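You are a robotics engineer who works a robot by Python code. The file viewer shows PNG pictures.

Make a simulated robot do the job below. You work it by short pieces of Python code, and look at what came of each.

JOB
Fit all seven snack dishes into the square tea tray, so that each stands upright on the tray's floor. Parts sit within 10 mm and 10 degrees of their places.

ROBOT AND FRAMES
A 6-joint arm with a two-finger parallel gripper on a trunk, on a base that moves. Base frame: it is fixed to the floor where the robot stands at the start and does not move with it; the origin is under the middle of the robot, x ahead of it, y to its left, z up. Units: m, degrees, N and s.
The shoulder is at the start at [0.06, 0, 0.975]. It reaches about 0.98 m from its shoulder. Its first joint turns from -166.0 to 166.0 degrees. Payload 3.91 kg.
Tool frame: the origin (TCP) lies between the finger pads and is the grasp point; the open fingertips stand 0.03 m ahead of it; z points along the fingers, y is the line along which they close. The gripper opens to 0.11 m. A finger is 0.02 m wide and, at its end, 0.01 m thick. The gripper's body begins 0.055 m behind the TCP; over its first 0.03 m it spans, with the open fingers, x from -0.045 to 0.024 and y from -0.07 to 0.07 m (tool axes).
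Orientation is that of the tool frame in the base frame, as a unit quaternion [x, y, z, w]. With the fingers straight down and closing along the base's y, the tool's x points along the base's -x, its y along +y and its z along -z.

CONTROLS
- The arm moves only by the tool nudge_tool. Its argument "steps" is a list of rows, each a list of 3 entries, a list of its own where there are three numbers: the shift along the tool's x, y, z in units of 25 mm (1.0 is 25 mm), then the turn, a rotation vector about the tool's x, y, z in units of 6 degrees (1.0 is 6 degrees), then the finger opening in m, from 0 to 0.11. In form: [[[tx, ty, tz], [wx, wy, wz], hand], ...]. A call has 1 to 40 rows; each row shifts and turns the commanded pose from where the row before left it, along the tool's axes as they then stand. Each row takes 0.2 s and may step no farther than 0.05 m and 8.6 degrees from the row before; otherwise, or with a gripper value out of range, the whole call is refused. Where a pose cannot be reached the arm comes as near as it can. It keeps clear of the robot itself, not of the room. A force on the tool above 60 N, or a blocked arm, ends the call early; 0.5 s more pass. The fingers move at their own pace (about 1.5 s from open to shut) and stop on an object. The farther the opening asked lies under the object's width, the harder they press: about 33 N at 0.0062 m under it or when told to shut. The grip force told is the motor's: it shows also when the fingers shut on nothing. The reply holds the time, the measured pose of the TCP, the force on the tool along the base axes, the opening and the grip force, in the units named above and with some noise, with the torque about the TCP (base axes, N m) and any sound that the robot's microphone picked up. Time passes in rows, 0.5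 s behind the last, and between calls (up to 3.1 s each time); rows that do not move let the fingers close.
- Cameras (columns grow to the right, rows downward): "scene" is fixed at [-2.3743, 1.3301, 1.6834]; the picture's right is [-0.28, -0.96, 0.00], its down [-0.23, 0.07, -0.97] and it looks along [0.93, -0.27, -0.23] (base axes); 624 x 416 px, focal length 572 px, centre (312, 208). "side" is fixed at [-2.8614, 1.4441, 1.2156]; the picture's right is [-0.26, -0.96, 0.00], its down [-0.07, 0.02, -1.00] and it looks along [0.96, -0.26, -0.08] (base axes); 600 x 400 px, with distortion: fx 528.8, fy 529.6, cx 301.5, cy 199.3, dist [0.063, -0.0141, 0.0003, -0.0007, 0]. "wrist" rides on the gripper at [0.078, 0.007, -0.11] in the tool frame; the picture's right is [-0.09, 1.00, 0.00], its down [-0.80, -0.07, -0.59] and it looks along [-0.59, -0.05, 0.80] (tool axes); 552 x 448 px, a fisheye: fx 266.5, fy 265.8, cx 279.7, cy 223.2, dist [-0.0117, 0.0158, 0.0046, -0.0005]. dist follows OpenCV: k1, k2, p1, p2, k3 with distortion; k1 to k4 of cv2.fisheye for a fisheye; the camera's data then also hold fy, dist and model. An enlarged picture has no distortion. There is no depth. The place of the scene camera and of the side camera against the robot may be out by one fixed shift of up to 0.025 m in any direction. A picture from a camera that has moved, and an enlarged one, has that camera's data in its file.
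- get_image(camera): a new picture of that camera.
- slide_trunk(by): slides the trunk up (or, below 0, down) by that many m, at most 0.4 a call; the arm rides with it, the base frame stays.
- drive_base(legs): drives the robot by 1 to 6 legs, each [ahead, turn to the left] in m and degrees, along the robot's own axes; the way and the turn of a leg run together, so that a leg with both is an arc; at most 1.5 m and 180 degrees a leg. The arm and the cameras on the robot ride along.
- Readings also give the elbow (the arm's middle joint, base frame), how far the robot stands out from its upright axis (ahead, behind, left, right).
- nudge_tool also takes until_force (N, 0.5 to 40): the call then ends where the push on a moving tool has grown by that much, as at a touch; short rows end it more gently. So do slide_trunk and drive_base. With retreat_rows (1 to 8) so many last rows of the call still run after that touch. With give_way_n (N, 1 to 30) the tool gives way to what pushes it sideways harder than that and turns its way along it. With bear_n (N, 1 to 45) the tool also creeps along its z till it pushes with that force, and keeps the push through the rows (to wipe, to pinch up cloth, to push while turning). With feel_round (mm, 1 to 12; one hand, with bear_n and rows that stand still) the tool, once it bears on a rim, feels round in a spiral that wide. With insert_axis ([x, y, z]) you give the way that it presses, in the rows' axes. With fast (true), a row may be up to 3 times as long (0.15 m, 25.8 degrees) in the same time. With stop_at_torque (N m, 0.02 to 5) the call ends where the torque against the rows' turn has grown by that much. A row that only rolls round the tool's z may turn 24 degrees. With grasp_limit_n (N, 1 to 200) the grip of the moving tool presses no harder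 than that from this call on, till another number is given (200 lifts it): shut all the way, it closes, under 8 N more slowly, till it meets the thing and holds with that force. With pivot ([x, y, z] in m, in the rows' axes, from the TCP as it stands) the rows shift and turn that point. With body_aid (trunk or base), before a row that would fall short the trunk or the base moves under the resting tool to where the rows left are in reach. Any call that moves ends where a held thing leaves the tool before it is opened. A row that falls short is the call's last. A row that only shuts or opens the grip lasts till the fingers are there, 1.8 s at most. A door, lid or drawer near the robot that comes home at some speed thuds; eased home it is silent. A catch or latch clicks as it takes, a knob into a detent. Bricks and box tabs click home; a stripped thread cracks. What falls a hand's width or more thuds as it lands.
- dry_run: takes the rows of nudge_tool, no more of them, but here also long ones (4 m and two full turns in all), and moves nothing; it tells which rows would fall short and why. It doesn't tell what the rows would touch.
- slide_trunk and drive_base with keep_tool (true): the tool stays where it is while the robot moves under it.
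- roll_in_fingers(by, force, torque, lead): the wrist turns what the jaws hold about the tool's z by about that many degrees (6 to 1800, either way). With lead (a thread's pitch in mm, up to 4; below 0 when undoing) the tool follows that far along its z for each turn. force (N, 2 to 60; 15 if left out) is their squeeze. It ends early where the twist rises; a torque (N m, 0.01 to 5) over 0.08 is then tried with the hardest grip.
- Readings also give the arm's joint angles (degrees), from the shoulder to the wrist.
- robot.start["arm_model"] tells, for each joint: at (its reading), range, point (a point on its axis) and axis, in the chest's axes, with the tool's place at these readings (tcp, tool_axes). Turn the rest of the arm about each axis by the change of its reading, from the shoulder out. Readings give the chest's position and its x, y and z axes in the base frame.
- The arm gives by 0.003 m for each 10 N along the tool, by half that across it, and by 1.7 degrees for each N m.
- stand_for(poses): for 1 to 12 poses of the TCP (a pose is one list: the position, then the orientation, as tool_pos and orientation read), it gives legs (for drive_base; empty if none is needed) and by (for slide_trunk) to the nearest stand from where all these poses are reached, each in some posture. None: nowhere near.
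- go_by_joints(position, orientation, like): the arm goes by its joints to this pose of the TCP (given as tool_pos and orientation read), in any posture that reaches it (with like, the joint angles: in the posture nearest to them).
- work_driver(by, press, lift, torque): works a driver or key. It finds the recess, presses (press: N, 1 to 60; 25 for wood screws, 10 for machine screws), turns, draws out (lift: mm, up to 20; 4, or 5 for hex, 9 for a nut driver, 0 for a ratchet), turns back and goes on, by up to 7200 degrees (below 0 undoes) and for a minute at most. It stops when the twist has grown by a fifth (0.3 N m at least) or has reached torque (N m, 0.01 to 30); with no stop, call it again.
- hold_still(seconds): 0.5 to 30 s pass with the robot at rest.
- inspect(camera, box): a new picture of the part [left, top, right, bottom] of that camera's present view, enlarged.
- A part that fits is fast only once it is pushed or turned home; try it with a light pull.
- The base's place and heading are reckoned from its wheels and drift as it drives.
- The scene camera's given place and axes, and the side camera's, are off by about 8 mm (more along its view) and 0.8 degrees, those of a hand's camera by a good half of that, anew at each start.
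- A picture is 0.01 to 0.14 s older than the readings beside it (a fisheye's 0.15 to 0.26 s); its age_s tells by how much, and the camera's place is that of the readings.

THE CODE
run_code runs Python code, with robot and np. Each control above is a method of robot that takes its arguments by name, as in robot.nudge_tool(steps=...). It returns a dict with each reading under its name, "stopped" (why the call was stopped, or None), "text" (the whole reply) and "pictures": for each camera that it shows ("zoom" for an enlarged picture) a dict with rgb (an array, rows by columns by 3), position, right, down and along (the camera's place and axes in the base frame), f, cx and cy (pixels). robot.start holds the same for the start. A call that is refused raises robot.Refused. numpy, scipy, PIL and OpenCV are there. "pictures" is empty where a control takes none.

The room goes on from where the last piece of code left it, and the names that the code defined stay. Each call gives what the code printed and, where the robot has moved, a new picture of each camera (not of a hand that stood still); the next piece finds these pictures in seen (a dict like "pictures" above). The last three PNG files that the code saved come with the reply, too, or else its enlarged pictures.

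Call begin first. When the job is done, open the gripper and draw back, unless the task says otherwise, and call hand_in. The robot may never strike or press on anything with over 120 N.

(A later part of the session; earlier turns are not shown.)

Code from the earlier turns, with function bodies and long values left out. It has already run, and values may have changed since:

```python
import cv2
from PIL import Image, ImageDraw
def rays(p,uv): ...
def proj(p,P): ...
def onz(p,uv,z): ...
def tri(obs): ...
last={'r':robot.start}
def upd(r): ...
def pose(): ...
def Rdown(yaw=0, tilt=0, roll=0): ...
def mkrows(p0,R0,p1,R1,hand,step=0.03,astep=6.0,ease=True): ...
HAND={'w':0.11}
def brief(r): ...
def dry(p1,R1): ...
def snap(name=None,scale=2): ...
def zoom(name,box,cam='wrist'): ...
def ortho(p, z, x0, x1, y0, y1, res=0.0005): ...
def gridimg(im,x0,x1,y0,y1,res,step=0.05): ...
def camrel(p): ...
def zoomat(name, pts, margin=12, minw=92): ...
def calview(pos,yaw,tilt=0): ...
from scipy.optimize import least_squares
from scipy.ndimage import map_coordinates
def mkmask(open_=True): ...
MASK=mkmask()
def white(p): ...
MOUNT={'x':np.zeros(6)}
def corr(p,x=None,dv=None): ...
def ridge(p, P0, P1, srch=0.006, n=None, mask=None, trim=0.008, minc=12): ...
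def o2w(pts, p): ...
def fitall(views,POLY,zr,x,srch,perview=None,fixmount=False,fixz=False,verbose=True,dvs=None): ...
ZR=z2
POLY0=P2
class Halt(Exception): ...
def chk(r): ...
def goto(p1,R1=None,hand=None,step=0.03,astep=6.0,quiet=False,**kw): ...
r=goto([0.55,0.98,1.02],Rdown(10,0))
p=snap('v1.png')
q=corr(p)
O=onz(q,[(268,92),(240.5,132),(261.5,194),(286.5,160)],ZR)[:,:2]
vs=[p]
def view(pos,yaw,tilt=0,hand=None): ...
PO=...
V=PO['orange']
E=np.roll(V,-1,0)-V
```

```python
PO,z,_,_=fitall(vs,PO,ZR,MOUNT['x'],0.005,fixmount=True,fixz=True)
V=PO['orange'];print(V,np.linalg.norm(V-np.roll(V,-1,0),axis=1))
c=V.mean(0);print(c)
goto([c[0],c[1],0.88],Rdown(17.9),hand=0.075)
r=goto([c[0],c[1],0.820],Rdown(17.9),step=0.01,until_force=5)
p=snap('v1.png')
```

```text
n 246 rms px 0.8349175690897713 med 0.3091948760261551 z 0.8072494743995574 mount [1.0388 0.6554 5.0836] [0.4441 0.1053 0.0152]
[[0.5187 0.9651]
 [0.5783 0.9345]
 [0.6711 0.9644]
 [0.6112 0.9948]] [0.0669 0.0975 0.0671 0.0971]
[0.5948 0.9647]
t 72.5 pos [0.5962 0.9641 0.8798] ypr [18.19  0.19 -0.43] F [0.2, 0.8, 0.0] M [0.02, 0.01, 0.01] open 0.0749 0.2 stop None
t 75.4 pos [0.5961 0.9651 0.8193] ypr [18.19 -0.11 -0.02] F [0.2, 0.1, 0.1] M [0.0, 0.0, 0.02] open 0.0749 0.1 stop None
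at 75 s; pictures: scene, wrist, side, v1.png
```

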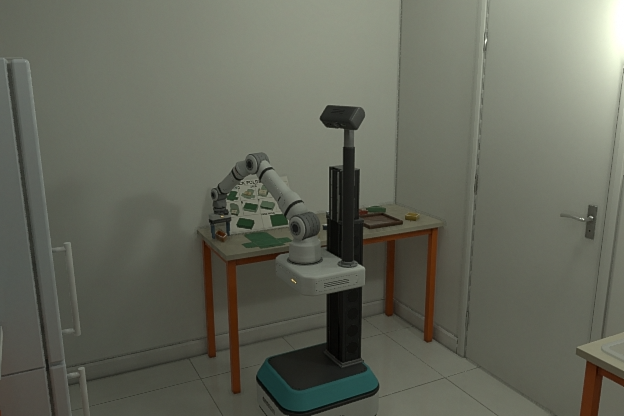

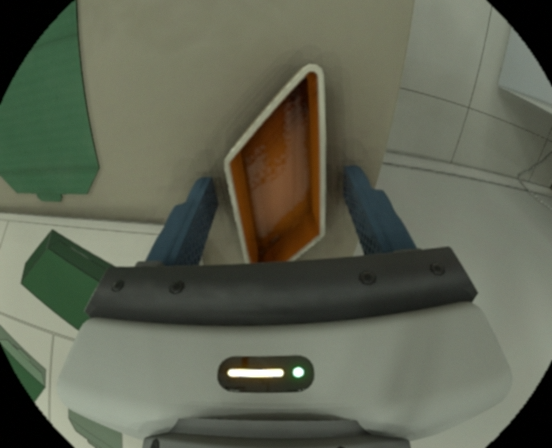

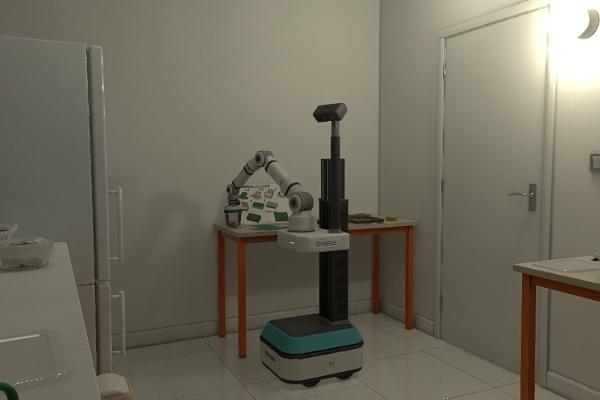

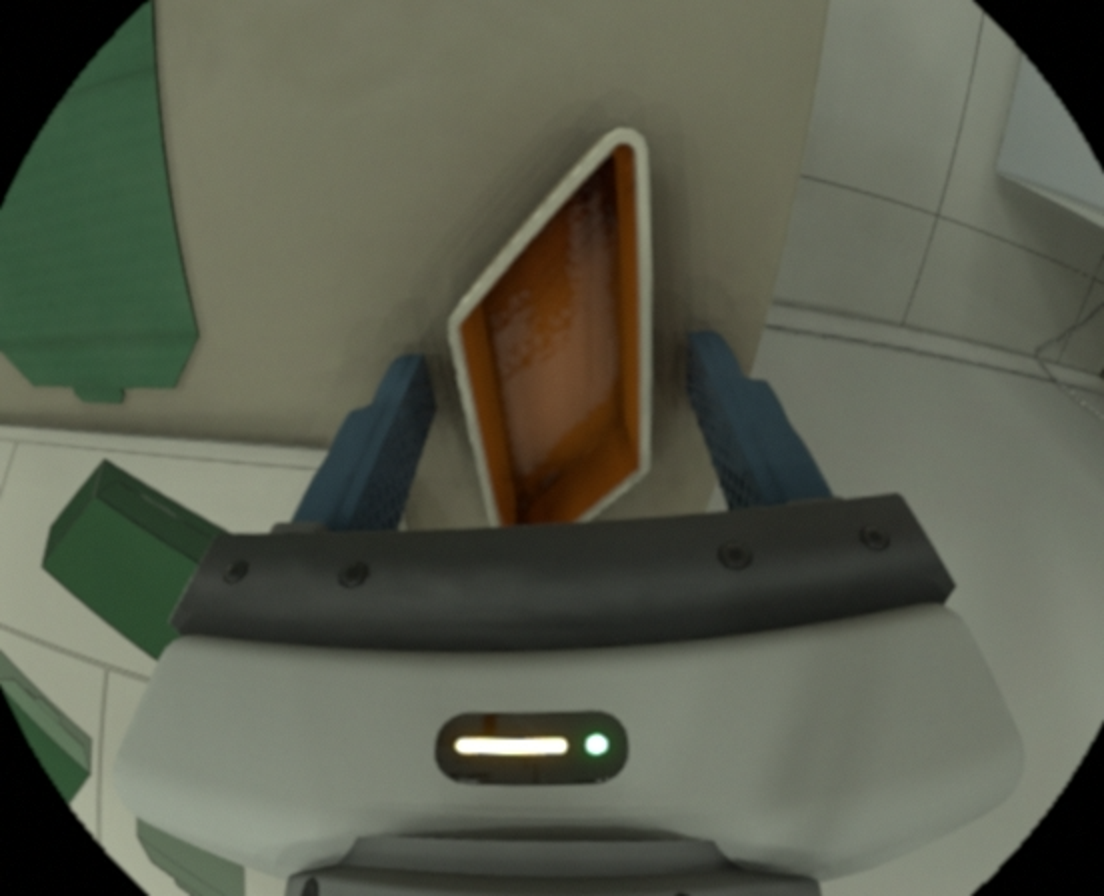

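```python
def grip(w,n=3,**kw):
    HAND['w']=w
    r=upd(robot.nudge_tool(steps=[[[0,0,0],[0,0,0],w]]*n,**kw));chk(r);brief(r);return r
def rel(d,**kw):
    # shift in base axes, relative to the commanded pose
    p0,R0=pose(); return goto(p0+np.array(d),R0,**kw)
r=grip(0.0,4,grasp_limit_n=18)
r=rel([0,0,0.02],step=0.007)
r=upd(robot.hold_still(seconds=1));brief(r)
p=snap('v1.png')
```

```text
t 77.3 pos [0.5953 0.9646 0.8204] ypr [17.83  0.21  0.15] F [-0.2, -0.8, 1.0] M [0.01, -0.01, 0.04] open 0.049 15.7 stop None
t 78.5 pos [0.5953 0.9656 0.8406] ypr [17.83  0.32  0.17] F [-0.7, -0.5, -0.5] M [0.01, 0.0, -0.03] open 0.049 16.0 stop None
t 79.5 pos [0.5955 0.9657 0.8405] ypr [17.83  0.21  0.15] F [0.3, 0.0, -1.3] M [-0.06, -0.01, -0.01] open 0.049 16.4 stop None
at 79 s; pictures: scene, wrist, side, v1.png
```

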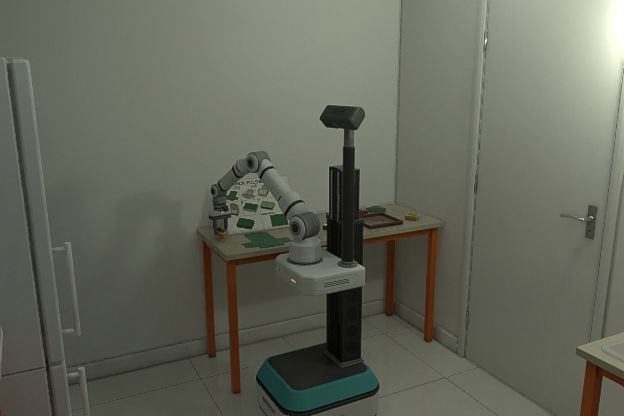

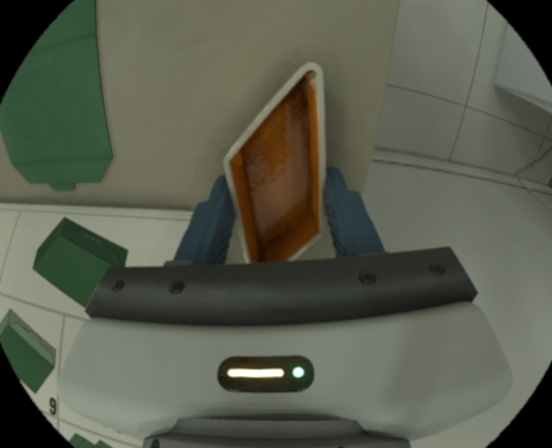

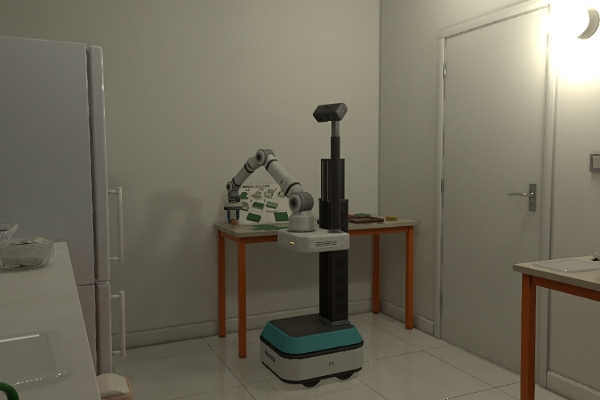

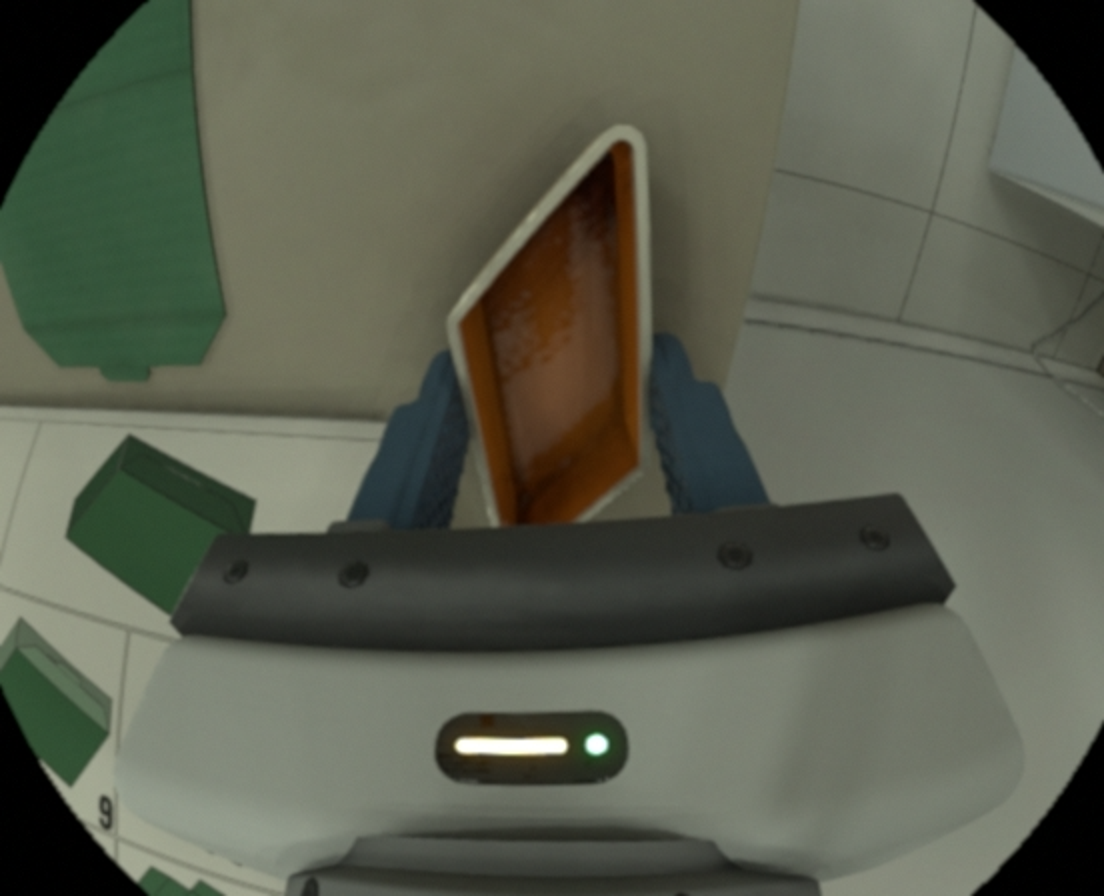

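```python
goto([0.58,0.96,0.93],Rdown(17.9),step=0.02)
goto([0.44,0.82,0.96],Rdown(10),step=0.025)
r=upd(robot.drive_base(legs=[[-0.35,0]])); print(r['text'])
```

```text
t 81.1 pos [0.5798 0.9601 0.9282] ypr [17.83  0.21  0.15] F [0.4, -0.2, -0.8] M [0.0, -0.04, -0.02] open 0.049 15.8 stop None
t 83.4 pos [0.4396 0.8187 0.9596] ypr [10.21 -0.56 -0.17] F [-0.5, -0.6, -1.1] M [0.0, 0.02, -0.04] open 0.049 16.1 stop None
clock: 86.1
tool_pos: [0.4975, 0.4791, 0.9596]
orientation: [-0.089, 0.996, -0.002, 0.004]
force: [-0.2, 0.8, -0.4]
moment: [-0.04, 0.01, -0.01]
opening: 0.049
finger_force: 16.4
joint angles: [79.3, 10.8, 0.0, 116.9, -0.4, 52.0, 10.6]
elbow: [0.2005, 0.3683, 1.3593]
trunk travel left (down, up): [-0.4, 0.21]
robot x, y, heading: [0.1084, 0.2718, 99.8]
stands out: [0.26, 0.26, 0.264, 0.472]
chest position: [0.1056, 0.2717, 0.9752]
chest axes: [[-0.1708, 0.9853, -0.0002], [-0.9853, -0.1708, 0.0001], [0.0, 0.0002, 1.0]]
at 86 s; pictures: scene, wrist, side
```

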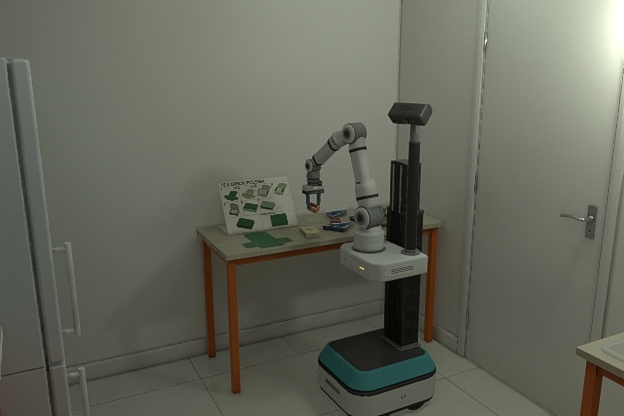

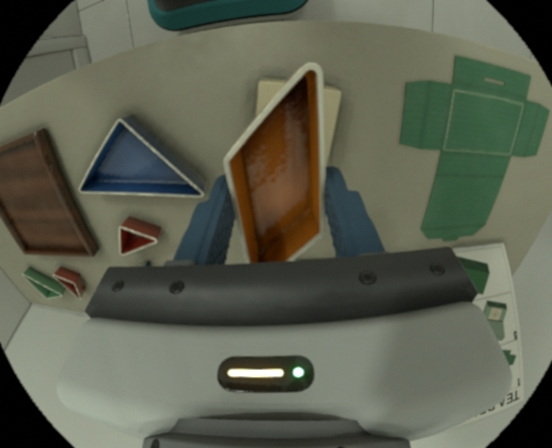

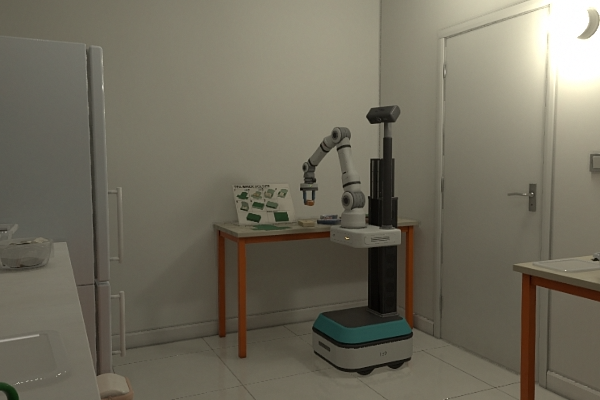

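```python
r=upd(robot.drive_base(legs=[[-0.28,0]])); print(r['text'])
upd(robot.hold_still(seconds=1))
p=snap()
bx=(0.4,1.05,-0.35,0.55)
gridimg(ortho(corr(p),ZR,*bx,res=0.0008),*bx,0.0008).save('o1.png')
```

```text
clock: 88.6
tool_pos: [0.5451, 0.2017, 0.9599]
orientation: [-0.088, 0.996, -0.001, 0.004]
force: [0.3, -0.1, -1.9]
moment: [-0.02, 0.02, -0.01]
opening: 0.049
finger_force: 16.1
joint angles: [79.3, 10.8, 0.0, 116.9, -0.4, 52.0, 10.6]
elbow: [0.2485, 0.0932, 1.3629]
trunk travel left (down, up): [-0.4, 0.21]
robot x, y, heading: [0.1521, -0.0069, 99.6]
stands out: [0.26, 0.26, 0.264, 0.472]
chest position: [0.1525, -0.0075, 0.9739]
chest axes: [[-0.1698, 0.9855, 0.0003], [-0.9855, -0.1698, 0.0001], [0.0001, -0.0003, 1.0]]
at 90 s; pictures: scene, wrist, side, o1.png
```

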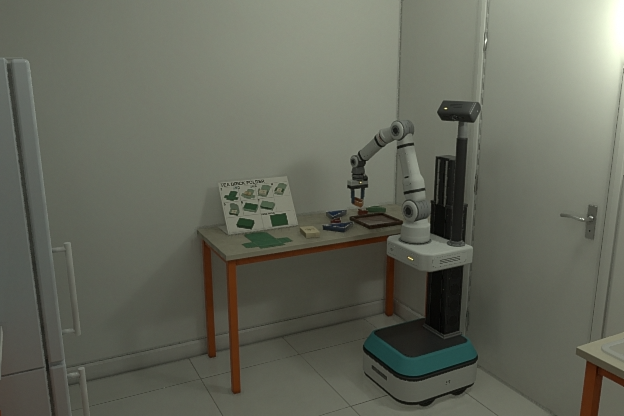

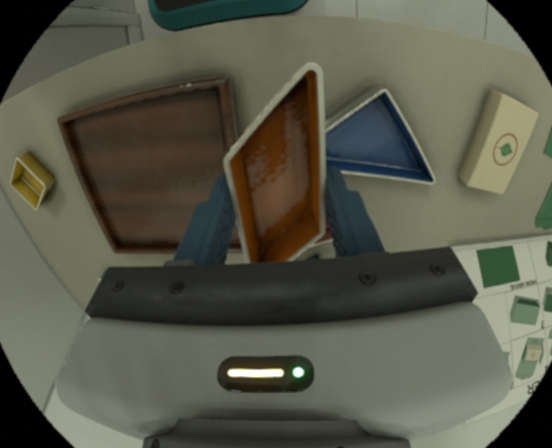

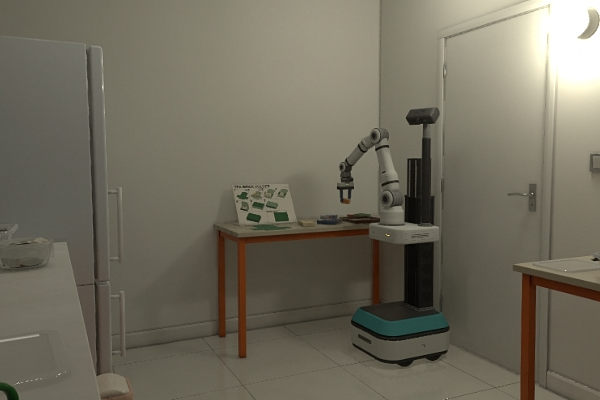

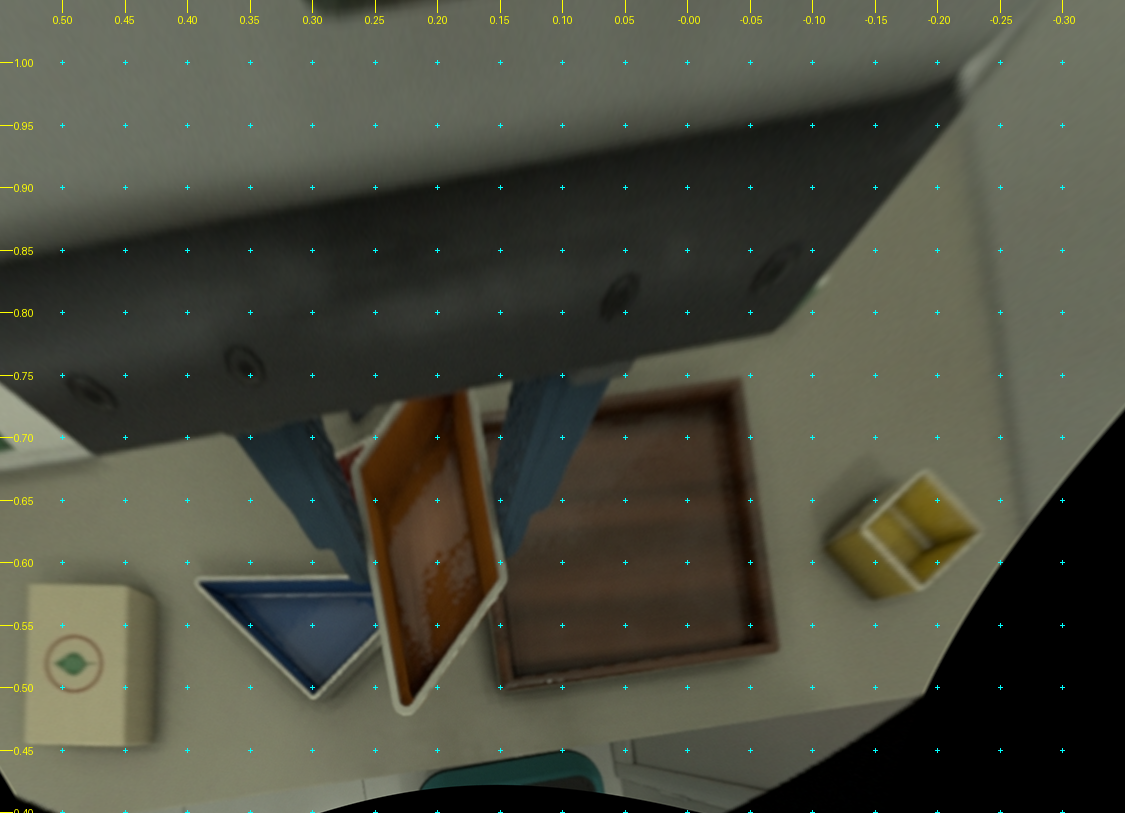

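```python
goto([0.615,0.03,0.90],Rdown(8.3),step=0.025)
p=snap('v1.png')
goto([0.615,0.03,0.84],Rdown(8.3),step=0.015)
r=goto([0.615,0.03,0.815],Rdown(8.3),step=0.002,until_force=3)
print(r['text'])
```

```text
t 92.0 pos [0.6158 0.0291 0.9012] ypr [ 8.49  0.03 -0.34] F [-0.9, 0.6, 0.1] M [-0.03, -0.02, -0.03] open 0.049 16.4 stop None
t 93.6 pos [0.6136 0.0315 0.8403] ypr [ 8.02 -0.24  0.21] F [0.0, -0.6, -1.2] M [0.01, 0.01, -0.01] open 0.049 15.7 stop None
t 95.6 pos [0.6142 0.0299 0.8304] ypr [ 8.02 -0.13  0.22] F [0.8, 1.3, -0.2] M [-0.02, 0.0, 0.02] open 0.049 16.3 stop stopped in row 8: the force on the tool changed by as much as was asked; the commanded pose now lies on the row's line, as far along as the tool got
clock: 95.6
tool_pos: [0.6142, 0.0299, 0.8304]
orientation: [-0.07, 0.998, 0.002, 0.001]
force: [0.8, 1.3, -0.2]
moment: [-0.02, 0.0, 0.02]
opening: 0.049
finger_force: 16.3
joint angles: [102.6, 28.0, 0.0, 115.4, 0.3, 36.5, -11.2]
elbow: [0.3659, 0.0431, 1.3109]
joints allow a turn about the tool's z of: [180.0, -160.0]
trunk travel left (down, up): [-0.4, 0.21]
robot x, y, heading: [0.1521, -0.0068, 99.6]
stands out: [0.26, 0.26, 0.264, 0.515]
chest position: [0.1525, -0.0072, 0.9739]
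chest axes: [[-0.1697, 0.9855, 0.0001], [-0.9855, -0.1697, 0.0001], [0.0001, -0.0001, 1.0]]
stopped in row 8: the force on the tool changed by as much as was asked; the commanded pose now lies on the row's line, as far along as the tool got
at 96 s; pictures: scene, wrist, side, v1.png
```

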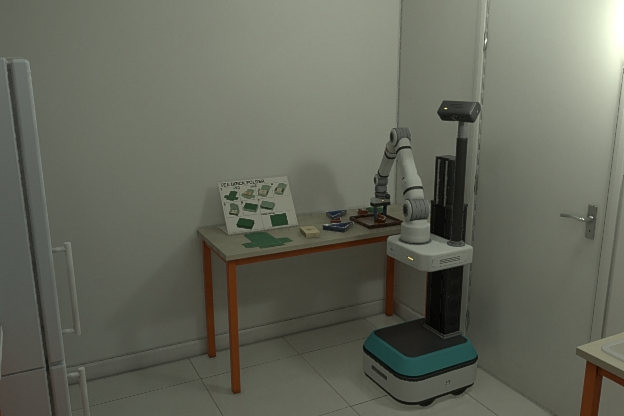

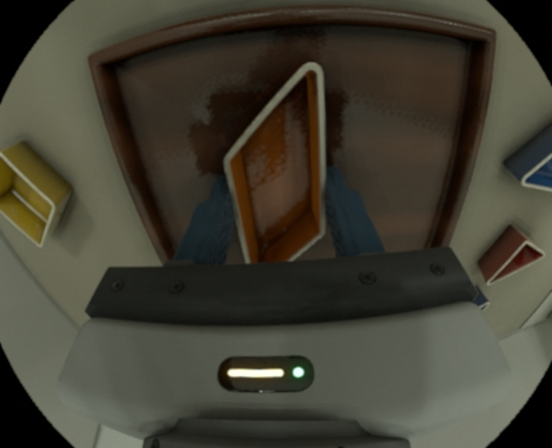

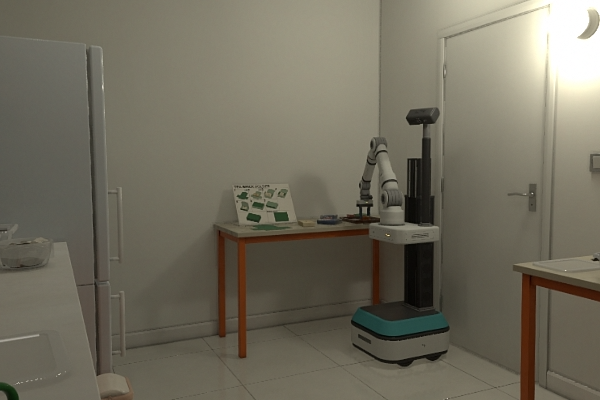

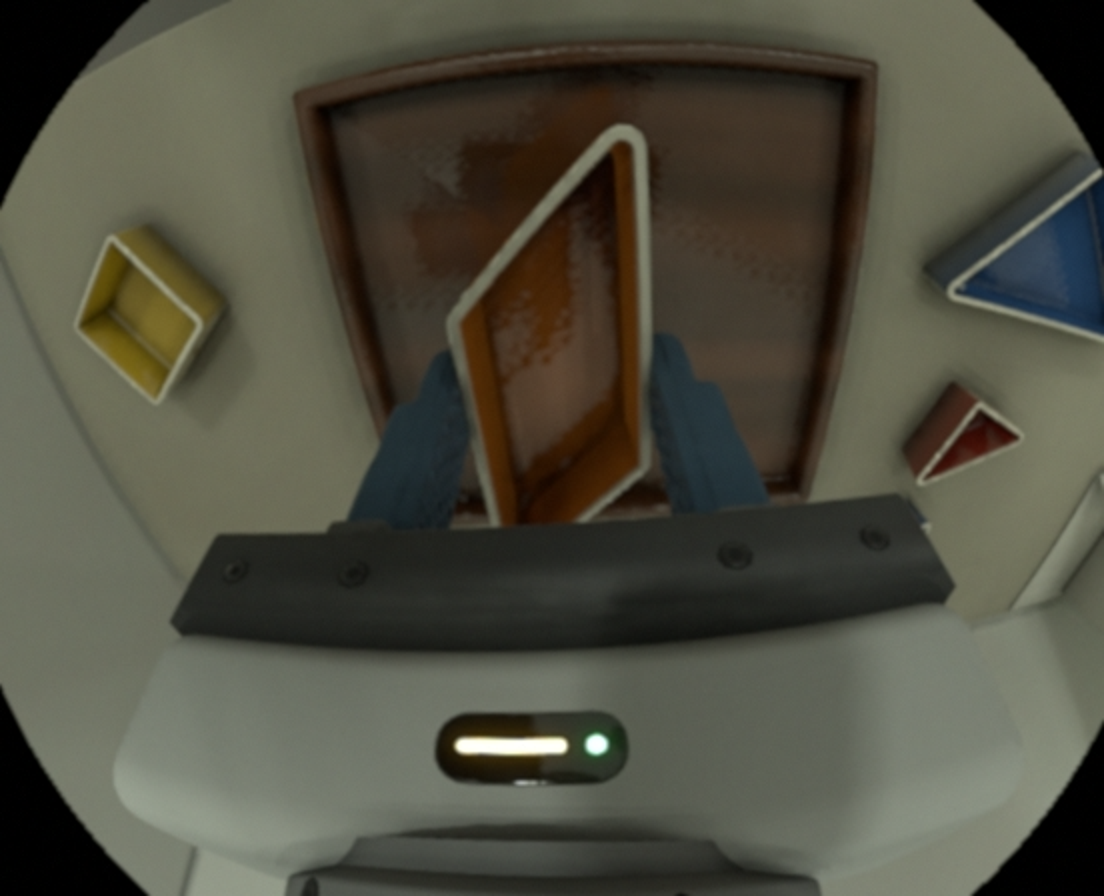

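```python
def tstep(d,rot=(0,0,0),n=2,**kw):
    # small exact step in base axes (m), rot about base axes in degrees
    p0,R0=pose()
    rows=[[list(R0.inv().apply(d)/0.025),list(R0.inv().apply(rot)/6),HAND['w']]]+[[[0,0,0],[0,0,0],HAND['w']]]*n
    r=upd(robot.nudge_tool(steps=rows,**kw));chk(r);brief(r);return r
r=tstep([0,0,-0.001],n=4)
r=tstep([0,0,-0.001],n=4)
```

```text
t 96.7 pos [0.6142 0.0298 0.8303] ypr [ 8.02 -0.12  0.11] F [0.1, 0.7, 2.8] M [-0.04, 0.03, 0.0] open 0.049 15.7 stop None
t 97.8 pos [0.6142 0.0298 0.8303] ypr [ 8.02 -0.12  0.11] F [0.2, 1.2, 6.3] M [-0.09, 0.06, -0.02] open 0.049 16.0 stop None
at 98 s; pictures: scene, wrist, side
```

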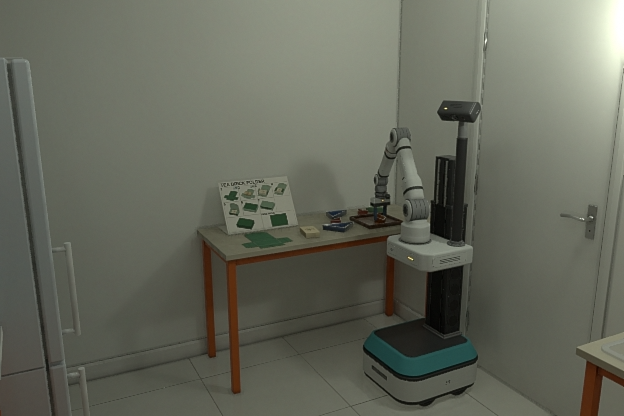

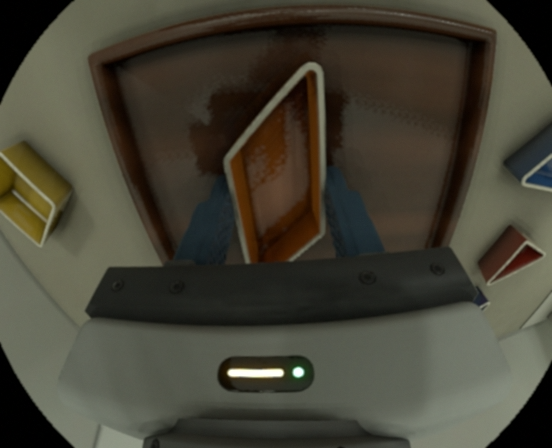

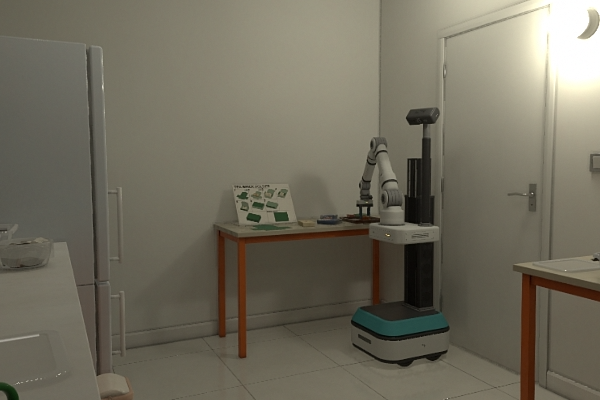

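```python
r=tstep([0,0,0.0015],n=1)
grip(0.07,4)
rel([0,0,0.08])
SV=[]
for pos,yaw in [([0.62,0.05,1.02],8),([0.62,0.25,0.98],8),([0.72,0.22,0.98],50),([0.64,0.15,1.0],98),([0.76,0.1,0.96],98),([0.78,0.08,0.97],30),([0.80,-0.02,0.96],-10),([0.66,-0.12,0.96],-10),([0.70,-0.05,0.99],-60),([0.66,0.08,1.0],-82),([0.68,0.25,0.96],-82),([0.63,0.06,0.96],-30)]:
    SV.append(view(pos,yaw,hand=0.11)); 
brief(last['r'])
def align2(P,Q):
    a=P.mean(0);b=Q.mean(0);H=(P-a).T@(Q-b);th=np.arctan2(H[0,1]-H[1,0],H[0,0]+H[1,1]);Rm=np.array([[np.cos(th),-np.sin(th)],[np.sin(th),np.cos(th)]]);return th,b-Rm@a,Rm
gridimg(ortho(corr(SV[0]),ZR,*bx,res=0.0008),*bx,0.0008).save('o1.png')
gridimg(ortho(corr(SV[5]),ZR,*bx,res=0.0008),*bx,0.0008).save('o2.png')
```

```text
t 98.3 pos [0.6142 0.0298 0.8303] ypr [ 8.02 -0.12  0.11] F [0.2, 1.1, 2.3] M [-0.06, 0.02, -0.02] open 0.049 15.8 stop None
t 99.7 pos [0.6156 0.0303 0.829 ] ypr [ 8.02 -0.12  0.11] F [0.4, 0.1, -0.4] M [0.03, 0.0, 0.01] open 0.0704 0.0 stop None
t 101.0 pos [0.6149 0.0299 0.909 ] ypr [ 8.02 -0.12  0.11] F [-0.2, -0.6, -0.2] M [0.02, 0.03, -0.01] open 0.0704 0.0 stop None
t 128.0 pos [0.6285 0.0614 0.9601] ypr [-30.02  -0.03  -0.11] F [0.2, 0.3, -0.5] M [-0.01, 0.02, 0.0] open 0.11 0.1 stop None
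at 128 s; pictures: scene, wrist, side, o1.png, o2.png
```

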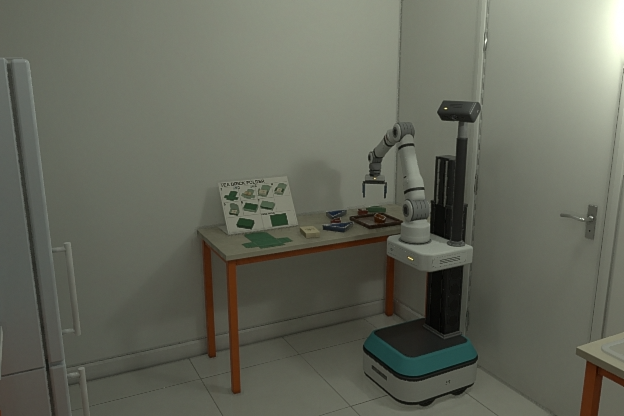

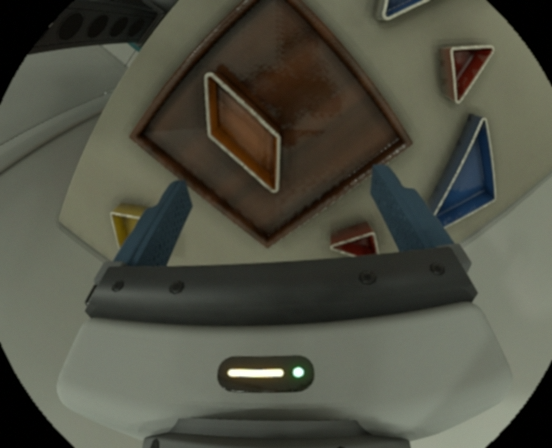

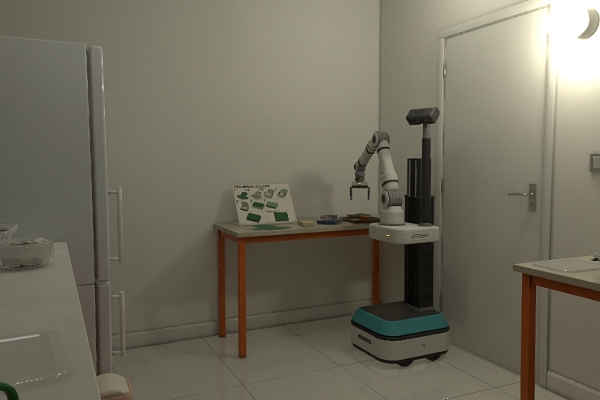

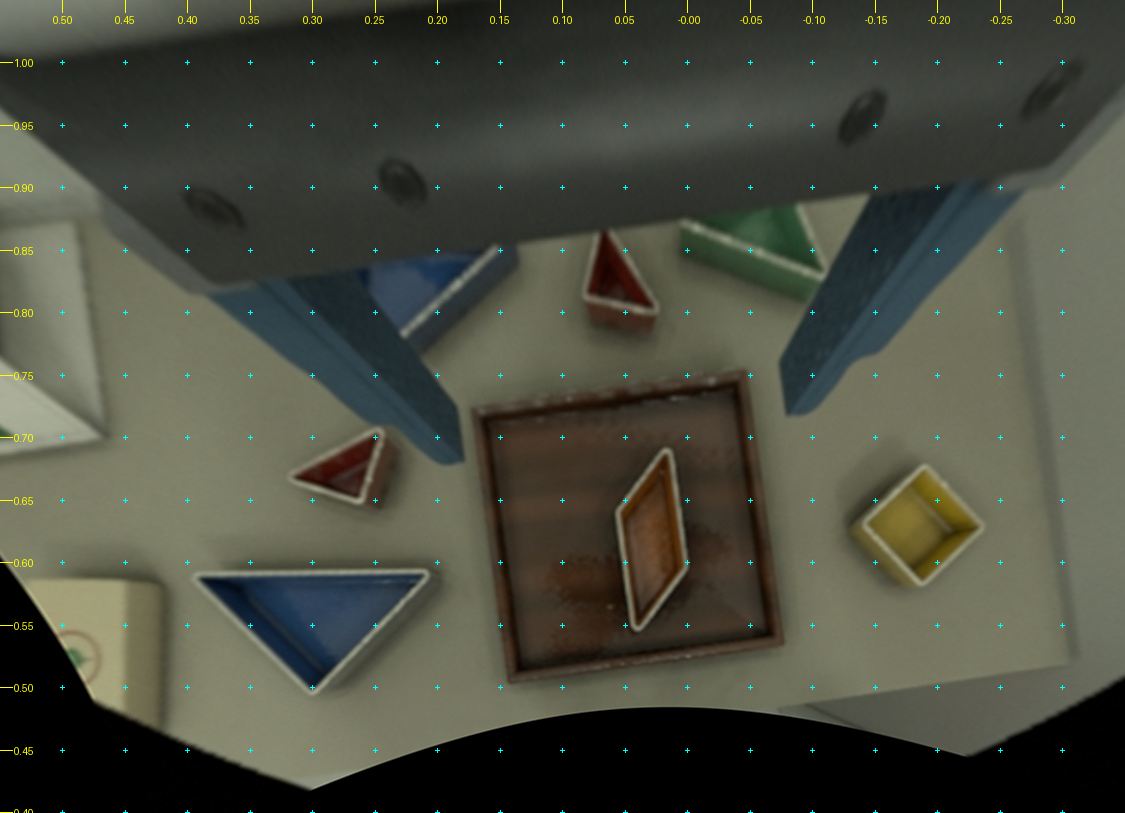

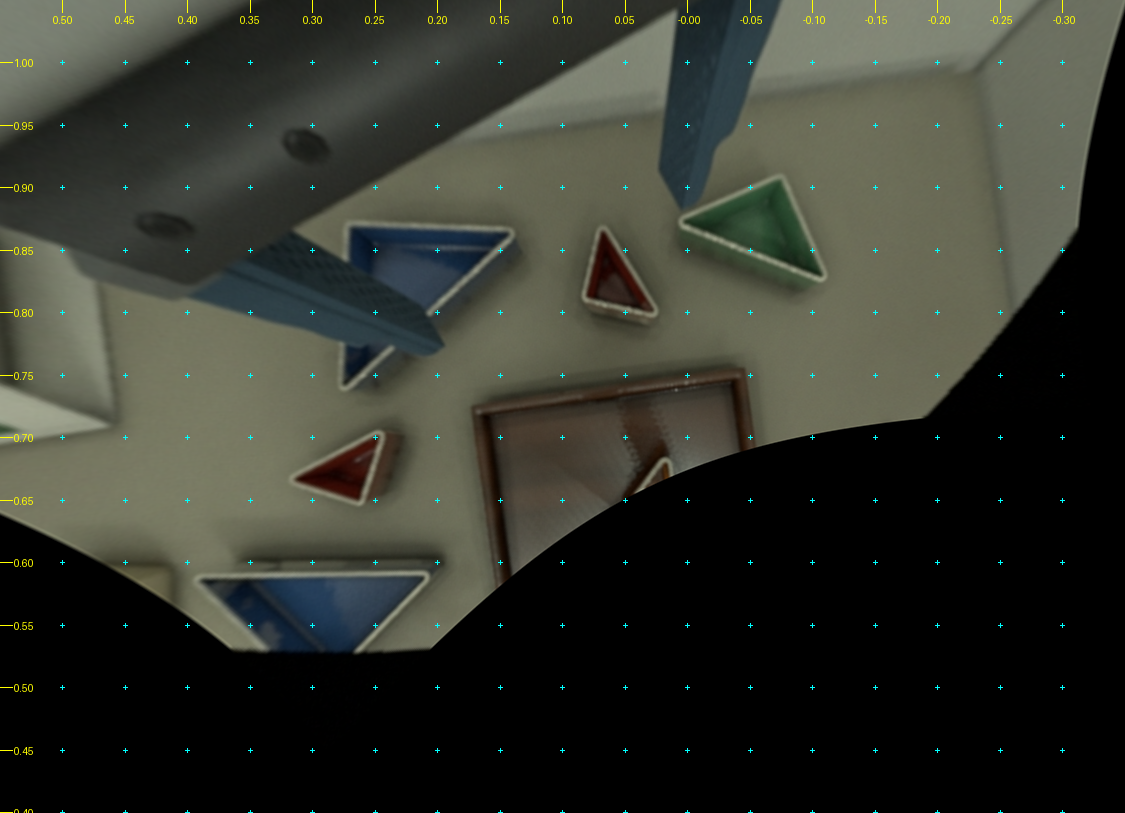

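```python
def m2w(pts): return np.array([[1.05-v*0.0008,0.55-u*0.0008] for u,v in pts])
g=m2w([(194,578),(312,695),(430,573),(680,222),(827,280),(781,176),(863,526),(921,585),(984,527),(925,465)])
th,tt,Rm=align2(np.vstack([POLY0['blue1'],POLY0['green'],POLY0['yellow']]),g);print(np.degrees(th),tt)
POLY={k:V@Rm.T+tt for k,V in POLY0.items()}
POLY,z,x,_=fitall(SV,POLY,ZR,MOUNT['x'],0.006)
POLY,z,x,dvS=fitall(SV,POLY,z,MOUNT['x'],0.005,perview=(0.001,np.radians(0.15)))
for k,V in POLY.items(): print(k,V.round(4).tolist(),np.linalg.norm(V-np.roll(V,-1,0),axis=1))
print(np.round(dvS[:,:3]*1000,1),np.round(np.degrees(dvS[:,3:]),2))
SVC=[corr(p,x,d) for p,d in zip(SV,dvS)]
ZT=z;XS=x.copy()
Og=onz(SVC[0],proj(SVC[0],np.c_[m2w([(637,631),(686,567),(668,449),(618,513)]),np.full(4,ZR)]),0.817)[:,:2]
PO={'orange':Og};zo=0.817
for s in (0.006,0.004):
    PO,zo,_,_=fitall(SVC,PO,zo,np.zeros(6),s,fixmount=True)
V=PO['orange'];print(V,np.linalg.norm(V-np.roll(V,-1,0),axis=1))
```

```text
-1.3779599446378046 [-0.0068 -0.0048]
n 2162 rms px 0.542134804505007 med 0.33569497769107054 z 0.7611998102036425 mount [  0.2353 -26.8975  42.9215] [ 0.4082 -0.1148  0.1341]
n 115 rms px 0.42107372373601487 med 0.0747254776350733 z 0.7622699789031429 mount [15.01   -6.3494  1.5088] [2.0619 1.963  1.0147]
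blue1 [[0.5854, 0.3995], [0.4942, 0.302], [0.5951, 0.2022]] [0.1335 0.1419 0.1976]
red1 [[0.6663, 0.3246], [0.6456, 0.2617], [0.7082, 0.2425]] [0.0662 0.0655 0.0922]
blue2 [[0.8723, 0.2751], [0.7367, 0.2823], [0.8692, 0.1375]] [0.1358 0.1963 0.1376]
red2 [[0.8762, 0.0681], [0.8108, 0.0849], [0.7975, 0.02]] [0.0675 0.0662 0.0923]
green [[0.8729, 0.0126], [0.8246, -0.1137], [0.9123, -0.0749]] [0.1352 0.0959 0.0959]
yellow [[0.6331, -0.1368], [0.5804, -0.1852], [0.6291, -0.2359], [0.6794, -0.1866]] [0.0715 0.0703 0.0704 0.068 ]
[[-0. -0.  0.]
 [-0. -0. -0.]
 [-0. -0. -0.]
 [-0.  0.  0.]
 [ 0. -0.  0.]
 [ 0.  0.  0.]
 [-0.  0. -0.]
 [-0. -0. -0.]
 [ 0.  0. -0.]
 [ 0.  0.  0.]
 [-0. -0.  0.]
 [ 0.  0.  0.]] [[ 0.   -0.   -0.  ]
 [-0.    0.    0.  ]
 [-0.   -0.    0.01]
 [ 0.    0.   -0.  ]
 [-0.   -0.    0.  ]
 [ 0.   -0.   -0.  ]
 [-0.   -0.   -0.  ]
 [-0.    0.   -0.  ]
 [-0.    0.    0.  ]
 [ 0.   -0.    0.  ]
 [-0.   -0.   -0.01]
 [ 0.    0.    0.  ]]
n 384 rms px 1.6933855749824542 med 1.0653468841324614 z 0.8213282814121072 mount [0. 0. 0.] [0. 0. 0.]
n 356 rms px 1.1167501927163277 med 0.6101591684018921 z 0.8212302813146284 mount [0. 0. 0.] [0. 0. 0.]
[[0.5419 0.0442]
 [0.5965 0.0055]
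 [0.6918 0.0178]
 [0.6399 0.0571]] [0.0669 0.096  0.0651 0.0988]
at 128 s; pictures: none, as the robot has not moved
```

```python
POLY={k:V@Rm.T+tt for k,V in POLY0.items()}
POLY,z,x,_=fitall(SV,POLY,ZR,MOUNT['x'],0.006,fixmount=True)
POLY,z,x,dvS=fitall(SV,POLY,z,MOUNT['x'],0.005,perview=(0.001,np.radians(0.15)),fixmount=True)
for k,V in POLY.items(): print(k,V.round(4).tolist(),np.linalg.norm(V-np.roll(V,-1,0),axis=1))
print(np.c_[np.round(dvS[:,:3]*1000,1),np.round(np.degrees(dvS[:,3:]),2)])
SVC=[corr(p,x,d) for p,d in zip(SV,dvS)]
ZT=z
Og=onz(SVC[0],proj(SVC[0],np.c_[m2w([(637,631),(686,567),(668,449),(618,513)]),np.full(4,ZR)]),0.817)[:,:2]
PO={'orange':Og};zo=0.817
for s in (0.006,0.004):
    PO,zo,_,_=fitall(SVC,PO,zo,np.zeros(6),s,fixmount=True)
V=PO['orange'];print(V,np.linalg.norm(V-np.roll(V,-1,0),axis=1))
```

```text
n 2162 rms px 0.5852056165917441 med 0.42706279627770893 z 0.8077333646998537 mount [1.0388 0.6554 5.0836] [0.4441 0.1053 0.0152]
n 2171 rms px 0.14688192658922072 med 0.07509231910138692 z 0.8076182543973309 mount [1.0388 0.6554 5.0836] [0.4441 0.1053 0.0152]
blue1 [[0.5893, 0.3999], [0.4922, 0.3003], [0.5916, 0.2035]] [0.1391 0.1388 0.1964]
red1 [[0.6659, 0.3247], [0.6462, 0.2617], [0.7083, 0.2424]] [0.066  0.0651 0.0926]
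blue2 [[0.8729, 0.2739], [0.7342, 0.2792], [0.8671, 0.1349]] [0.1388 0.1962 0.1391]
red2 [[0.8748, 0.0698], [0.811, 0.0846], [0.7966, 0.0209]] [0.0656 0.0653 0.0922]
green [[0.8732, 0.012], [0.8235, -0.1143], [0.9114, -0.0757]] [0.1357 0.096  0.0957]
yellow [[0.6295, -0.1393], [0.5798, -0.1865], [0.6272, -0.2365], [0.6765, -0.1889]] [0.0686 0.069  0.0685 0.0683]
[[-1.9   0.4  -0.3  -0.03 -0.05  0.03]
 [ 0.2   0.9   0.    0.    0.01  0.05]
 [ 0.2  -0.3  -1.4  -0.   -0.09  0.03]
 [-0.3   1.1   0.1  -0.15  0.1  -0.04]
 [ 0.8  -0.    0.5   0.04  0.02 -0.01]
 [ 0.   -0.1   1.1  -0.   -0.01  0.01]
 [-0.9   0.3  -0.4  -0.03  0.06 -0.08]
 [ 0.   -0.6   0.6  -0.18  0.04  0.07]
 [ 0.1  -0.1  -0.6   0.03 -0.03  0.04]
 [-0.1  -0.5  -0.1  -0.06  0.03 -0.04]
 [ 0.3  -0.7   0.4  -0.04 -0.04 -0.04]
 [ 0.5  -0.2  -0.1   0.03 -0.02  0.08]]
n 426 rms px 0.23349381130792057 med 0.17809343273114916 z 0.81812403735913 mount [0. 0. 0.] [0. 0. 0.]
n 457 rms px 0.24594804215618338 med 0.17862390240658804 z 0.818125965380156 mount [0. 0. 0.] [0. 0. 0.]
[[0.5402 0.0429]
 [0.5932 0.0031]
 [0.6886 0.0166]
 [0.6358 0.0564]] [0.0664 0.0963 0.0661 0.0966]
at 128 s; pictures: none, as the robot has not moved
```

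```python
ZO=zo; POLY['orange']=PO['orange']
TC=np.array([0.628,0.048]);TY=8.3
def t2w(ab):
    c,s=np.cos(np.radians(TY)),np.sin(np.radians(TY)); return TC+np.array(ab)@np.array([[c,s],[-s,c]])
def w2t(xy):
    c,s=np.cos(np.radians(TY)),np.sin(np.radians(TY)); return (np.array(xy)-TC)@np.array([[c,-s],[s,c]])
def tcp_for_cam(xy,yaw):
    o=Rdown(yaw).apply([0.078,0.007,-0.11]); return np.array(xy)-o[:2]
TV={}
for name,ab,yaw in [('R',(-0.06,-0.106),TY),('L',(-0.06,0.106),TY),('N',(-0.106,-0.06),TY+90),('F',(0.106,-0.06),TY+90)]:
    xy=tcp_for_cam(t2w(ab),yaw)
    p=view([xy[0],xy[1],0.96],yaw)
    pz=zoom('T'+name,[170,0,390,220])
    TV[name]=(p,pz)
def torth(p,z,a0,a1,b0,b1,res):
    As=np.arange(a1,a0,-res);Bs=np.arange(b1,b0,-res);Bm,Am=np.meshgrid(Bs,As)
    xy=t2w(np.c_[Am.ravel(),Bm.ravel()])
    uv=proj(p,np.c_[xy,np.full(len(xy),z)]).astype(np.float32)
    return cv2.remap(p['rgb'],uv[:,0].reshape(Am.shape),uv[:,1].reshape(Am.shape),cv2.INTER_CUBIC)
def bright(im,g=2.0): return np.clip(im.astype(float)*g,0,255).astype(np.uint8)
Image.fromarray(bright(np.vstack([np.hstack([TV['R'][1]['rgb'],TV['L'][1]['rgb']]),np.hstack([TV['N'][1]['rgb'],TV['F'][1]['rgb']])]),1.7)).save('m.png')
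```

```text
at 138 s; pictures: scene, wrist, side, m.png
```

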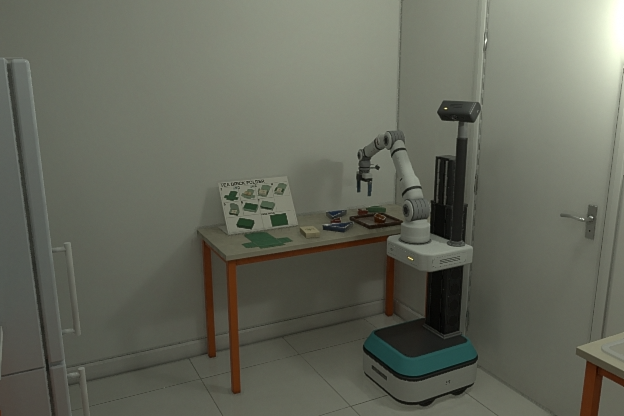

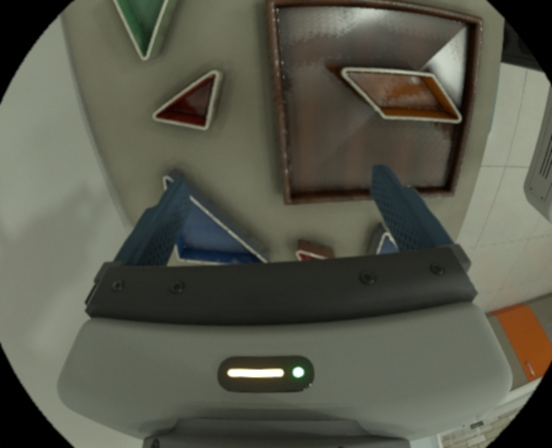

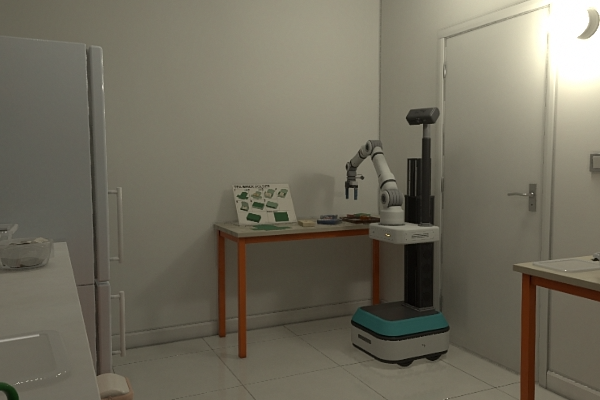

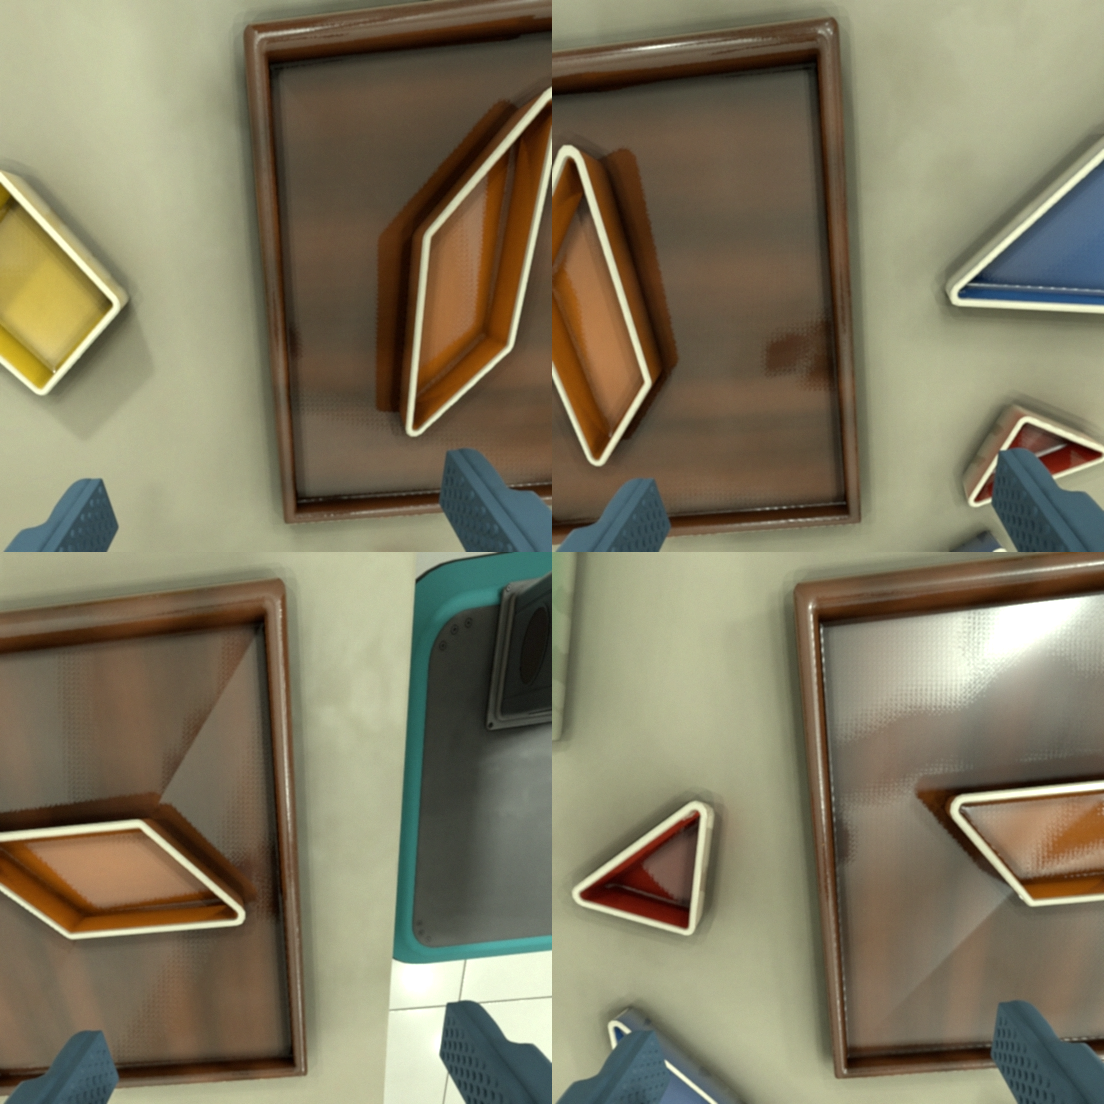

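```python
WORLD={k:(V.copy(),ZO if k=='orange' else ZT) for k,V in POLY.items()}
def getobs(p,q,world,srch,mask,**kw):
    obs=[]
    for k,(V,z) in world.items():
        for e in range(len(V)):
            a=np.r_[V[e],z];b=np.r_[V[(e+1)%len(V)],z]
            uv=ridge(q,a,b,srch,mask=mask,**kw)
            if len(uv)>=3:
                cam=dict(p);cam['right'],cam['down'],cam['along']=np.eye(3)
                obs.append((k,e,a,b,rays(cam,uv)))
    return obs
def localize(p,world=None,mask=None,srchs=(0.005,0.004),verbose=True):
    world=world or WORLD; white(p); dv=np.zeros(6)
    if mask is None and p.get('model'): mask=MASK
    for s in srchs:
        obs=getobs(p,corr(p,None,dv),world,s,mask)
        def res(d):
            q=corr(p,None,d);M=np.array([q['right'],q['down'],q['along']]);o=q['position'];R=[]
            for k,e,a,b,dc in obs:
                n=np.cross(a-o,b-o);n/=np.linalg.norm(n);R.append(dc@M@n*266)
            R.append(d/np.array([0.001]*3+[np.radians(0.12)]*3)*0.5)
            return np.concatenate(R)
        s_=least_squares(res,dv,loss='soft_l1',f_scale=0.4,x_scale=0.001);dv=s_.x
    if verbose: print('loc n',len(s_.fun)-6,'med',np.median(np.abs(s_.fun)).round(3),(dv[:3]*1000).round(1),np.degrees(dv[3:]).round(2))
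    return dv
import matplotlib; matplotlib.use('Agg'); import matplotlib.pyplot as plt
fig,ax=plt.subplots(4,1,figsize=(11,11))
TVC={}
for i,(name,(p,pz)) in enumerate(TV.items()):
    dv=localize(p); q=corr(pz,None,dv); TVC[name]=q
    print(name,w2t(q['position'][:2]))
    s=np.arange(0.092,0.128,0.0001)
    for t0 in (-0.07,0.0,0.07):
        prof=[]
        for t in np.linspace(t0-0.02,t0+0.02,30):
            ab={'R':np.c_[np.full_like(s,t),-s],'L':np.c_[np.full_like(s,t),s],'N':np.c_[-s,np.full_like(s,t)],'F':np.c_[s,np.full_like(s,t)]}[name]
            uv=proj(q,np.c_[t2w(ab),np.full(len(s),0.800)])
            prof.append(map_coordinates(q['rgb'][:,:,1].astype(float),uv[:,::-1].T,order=1))
        ax[i].plot(s*1000,np.mean(prof,0),label=str(t0))
    ax[i].set_title(name);ax[i].set_xticks(range(92,129,1));ax[i].grid();ax[i].legend()
plt.tight_layout();plt.savefig('pl.png',dpi=95)
```

```text
Traceback (most recent call last):
  File "code29", line 27, in <module>
    import matplotlib; matplotlib.use('Agg'); import matplotlib.pyplot as plt
    ^^^^^^^^^^^^^^^^^
ModuleNotFoundError: No module named 'matplotlib'
at 138 s; pictures: none, as the robot has not moved
```

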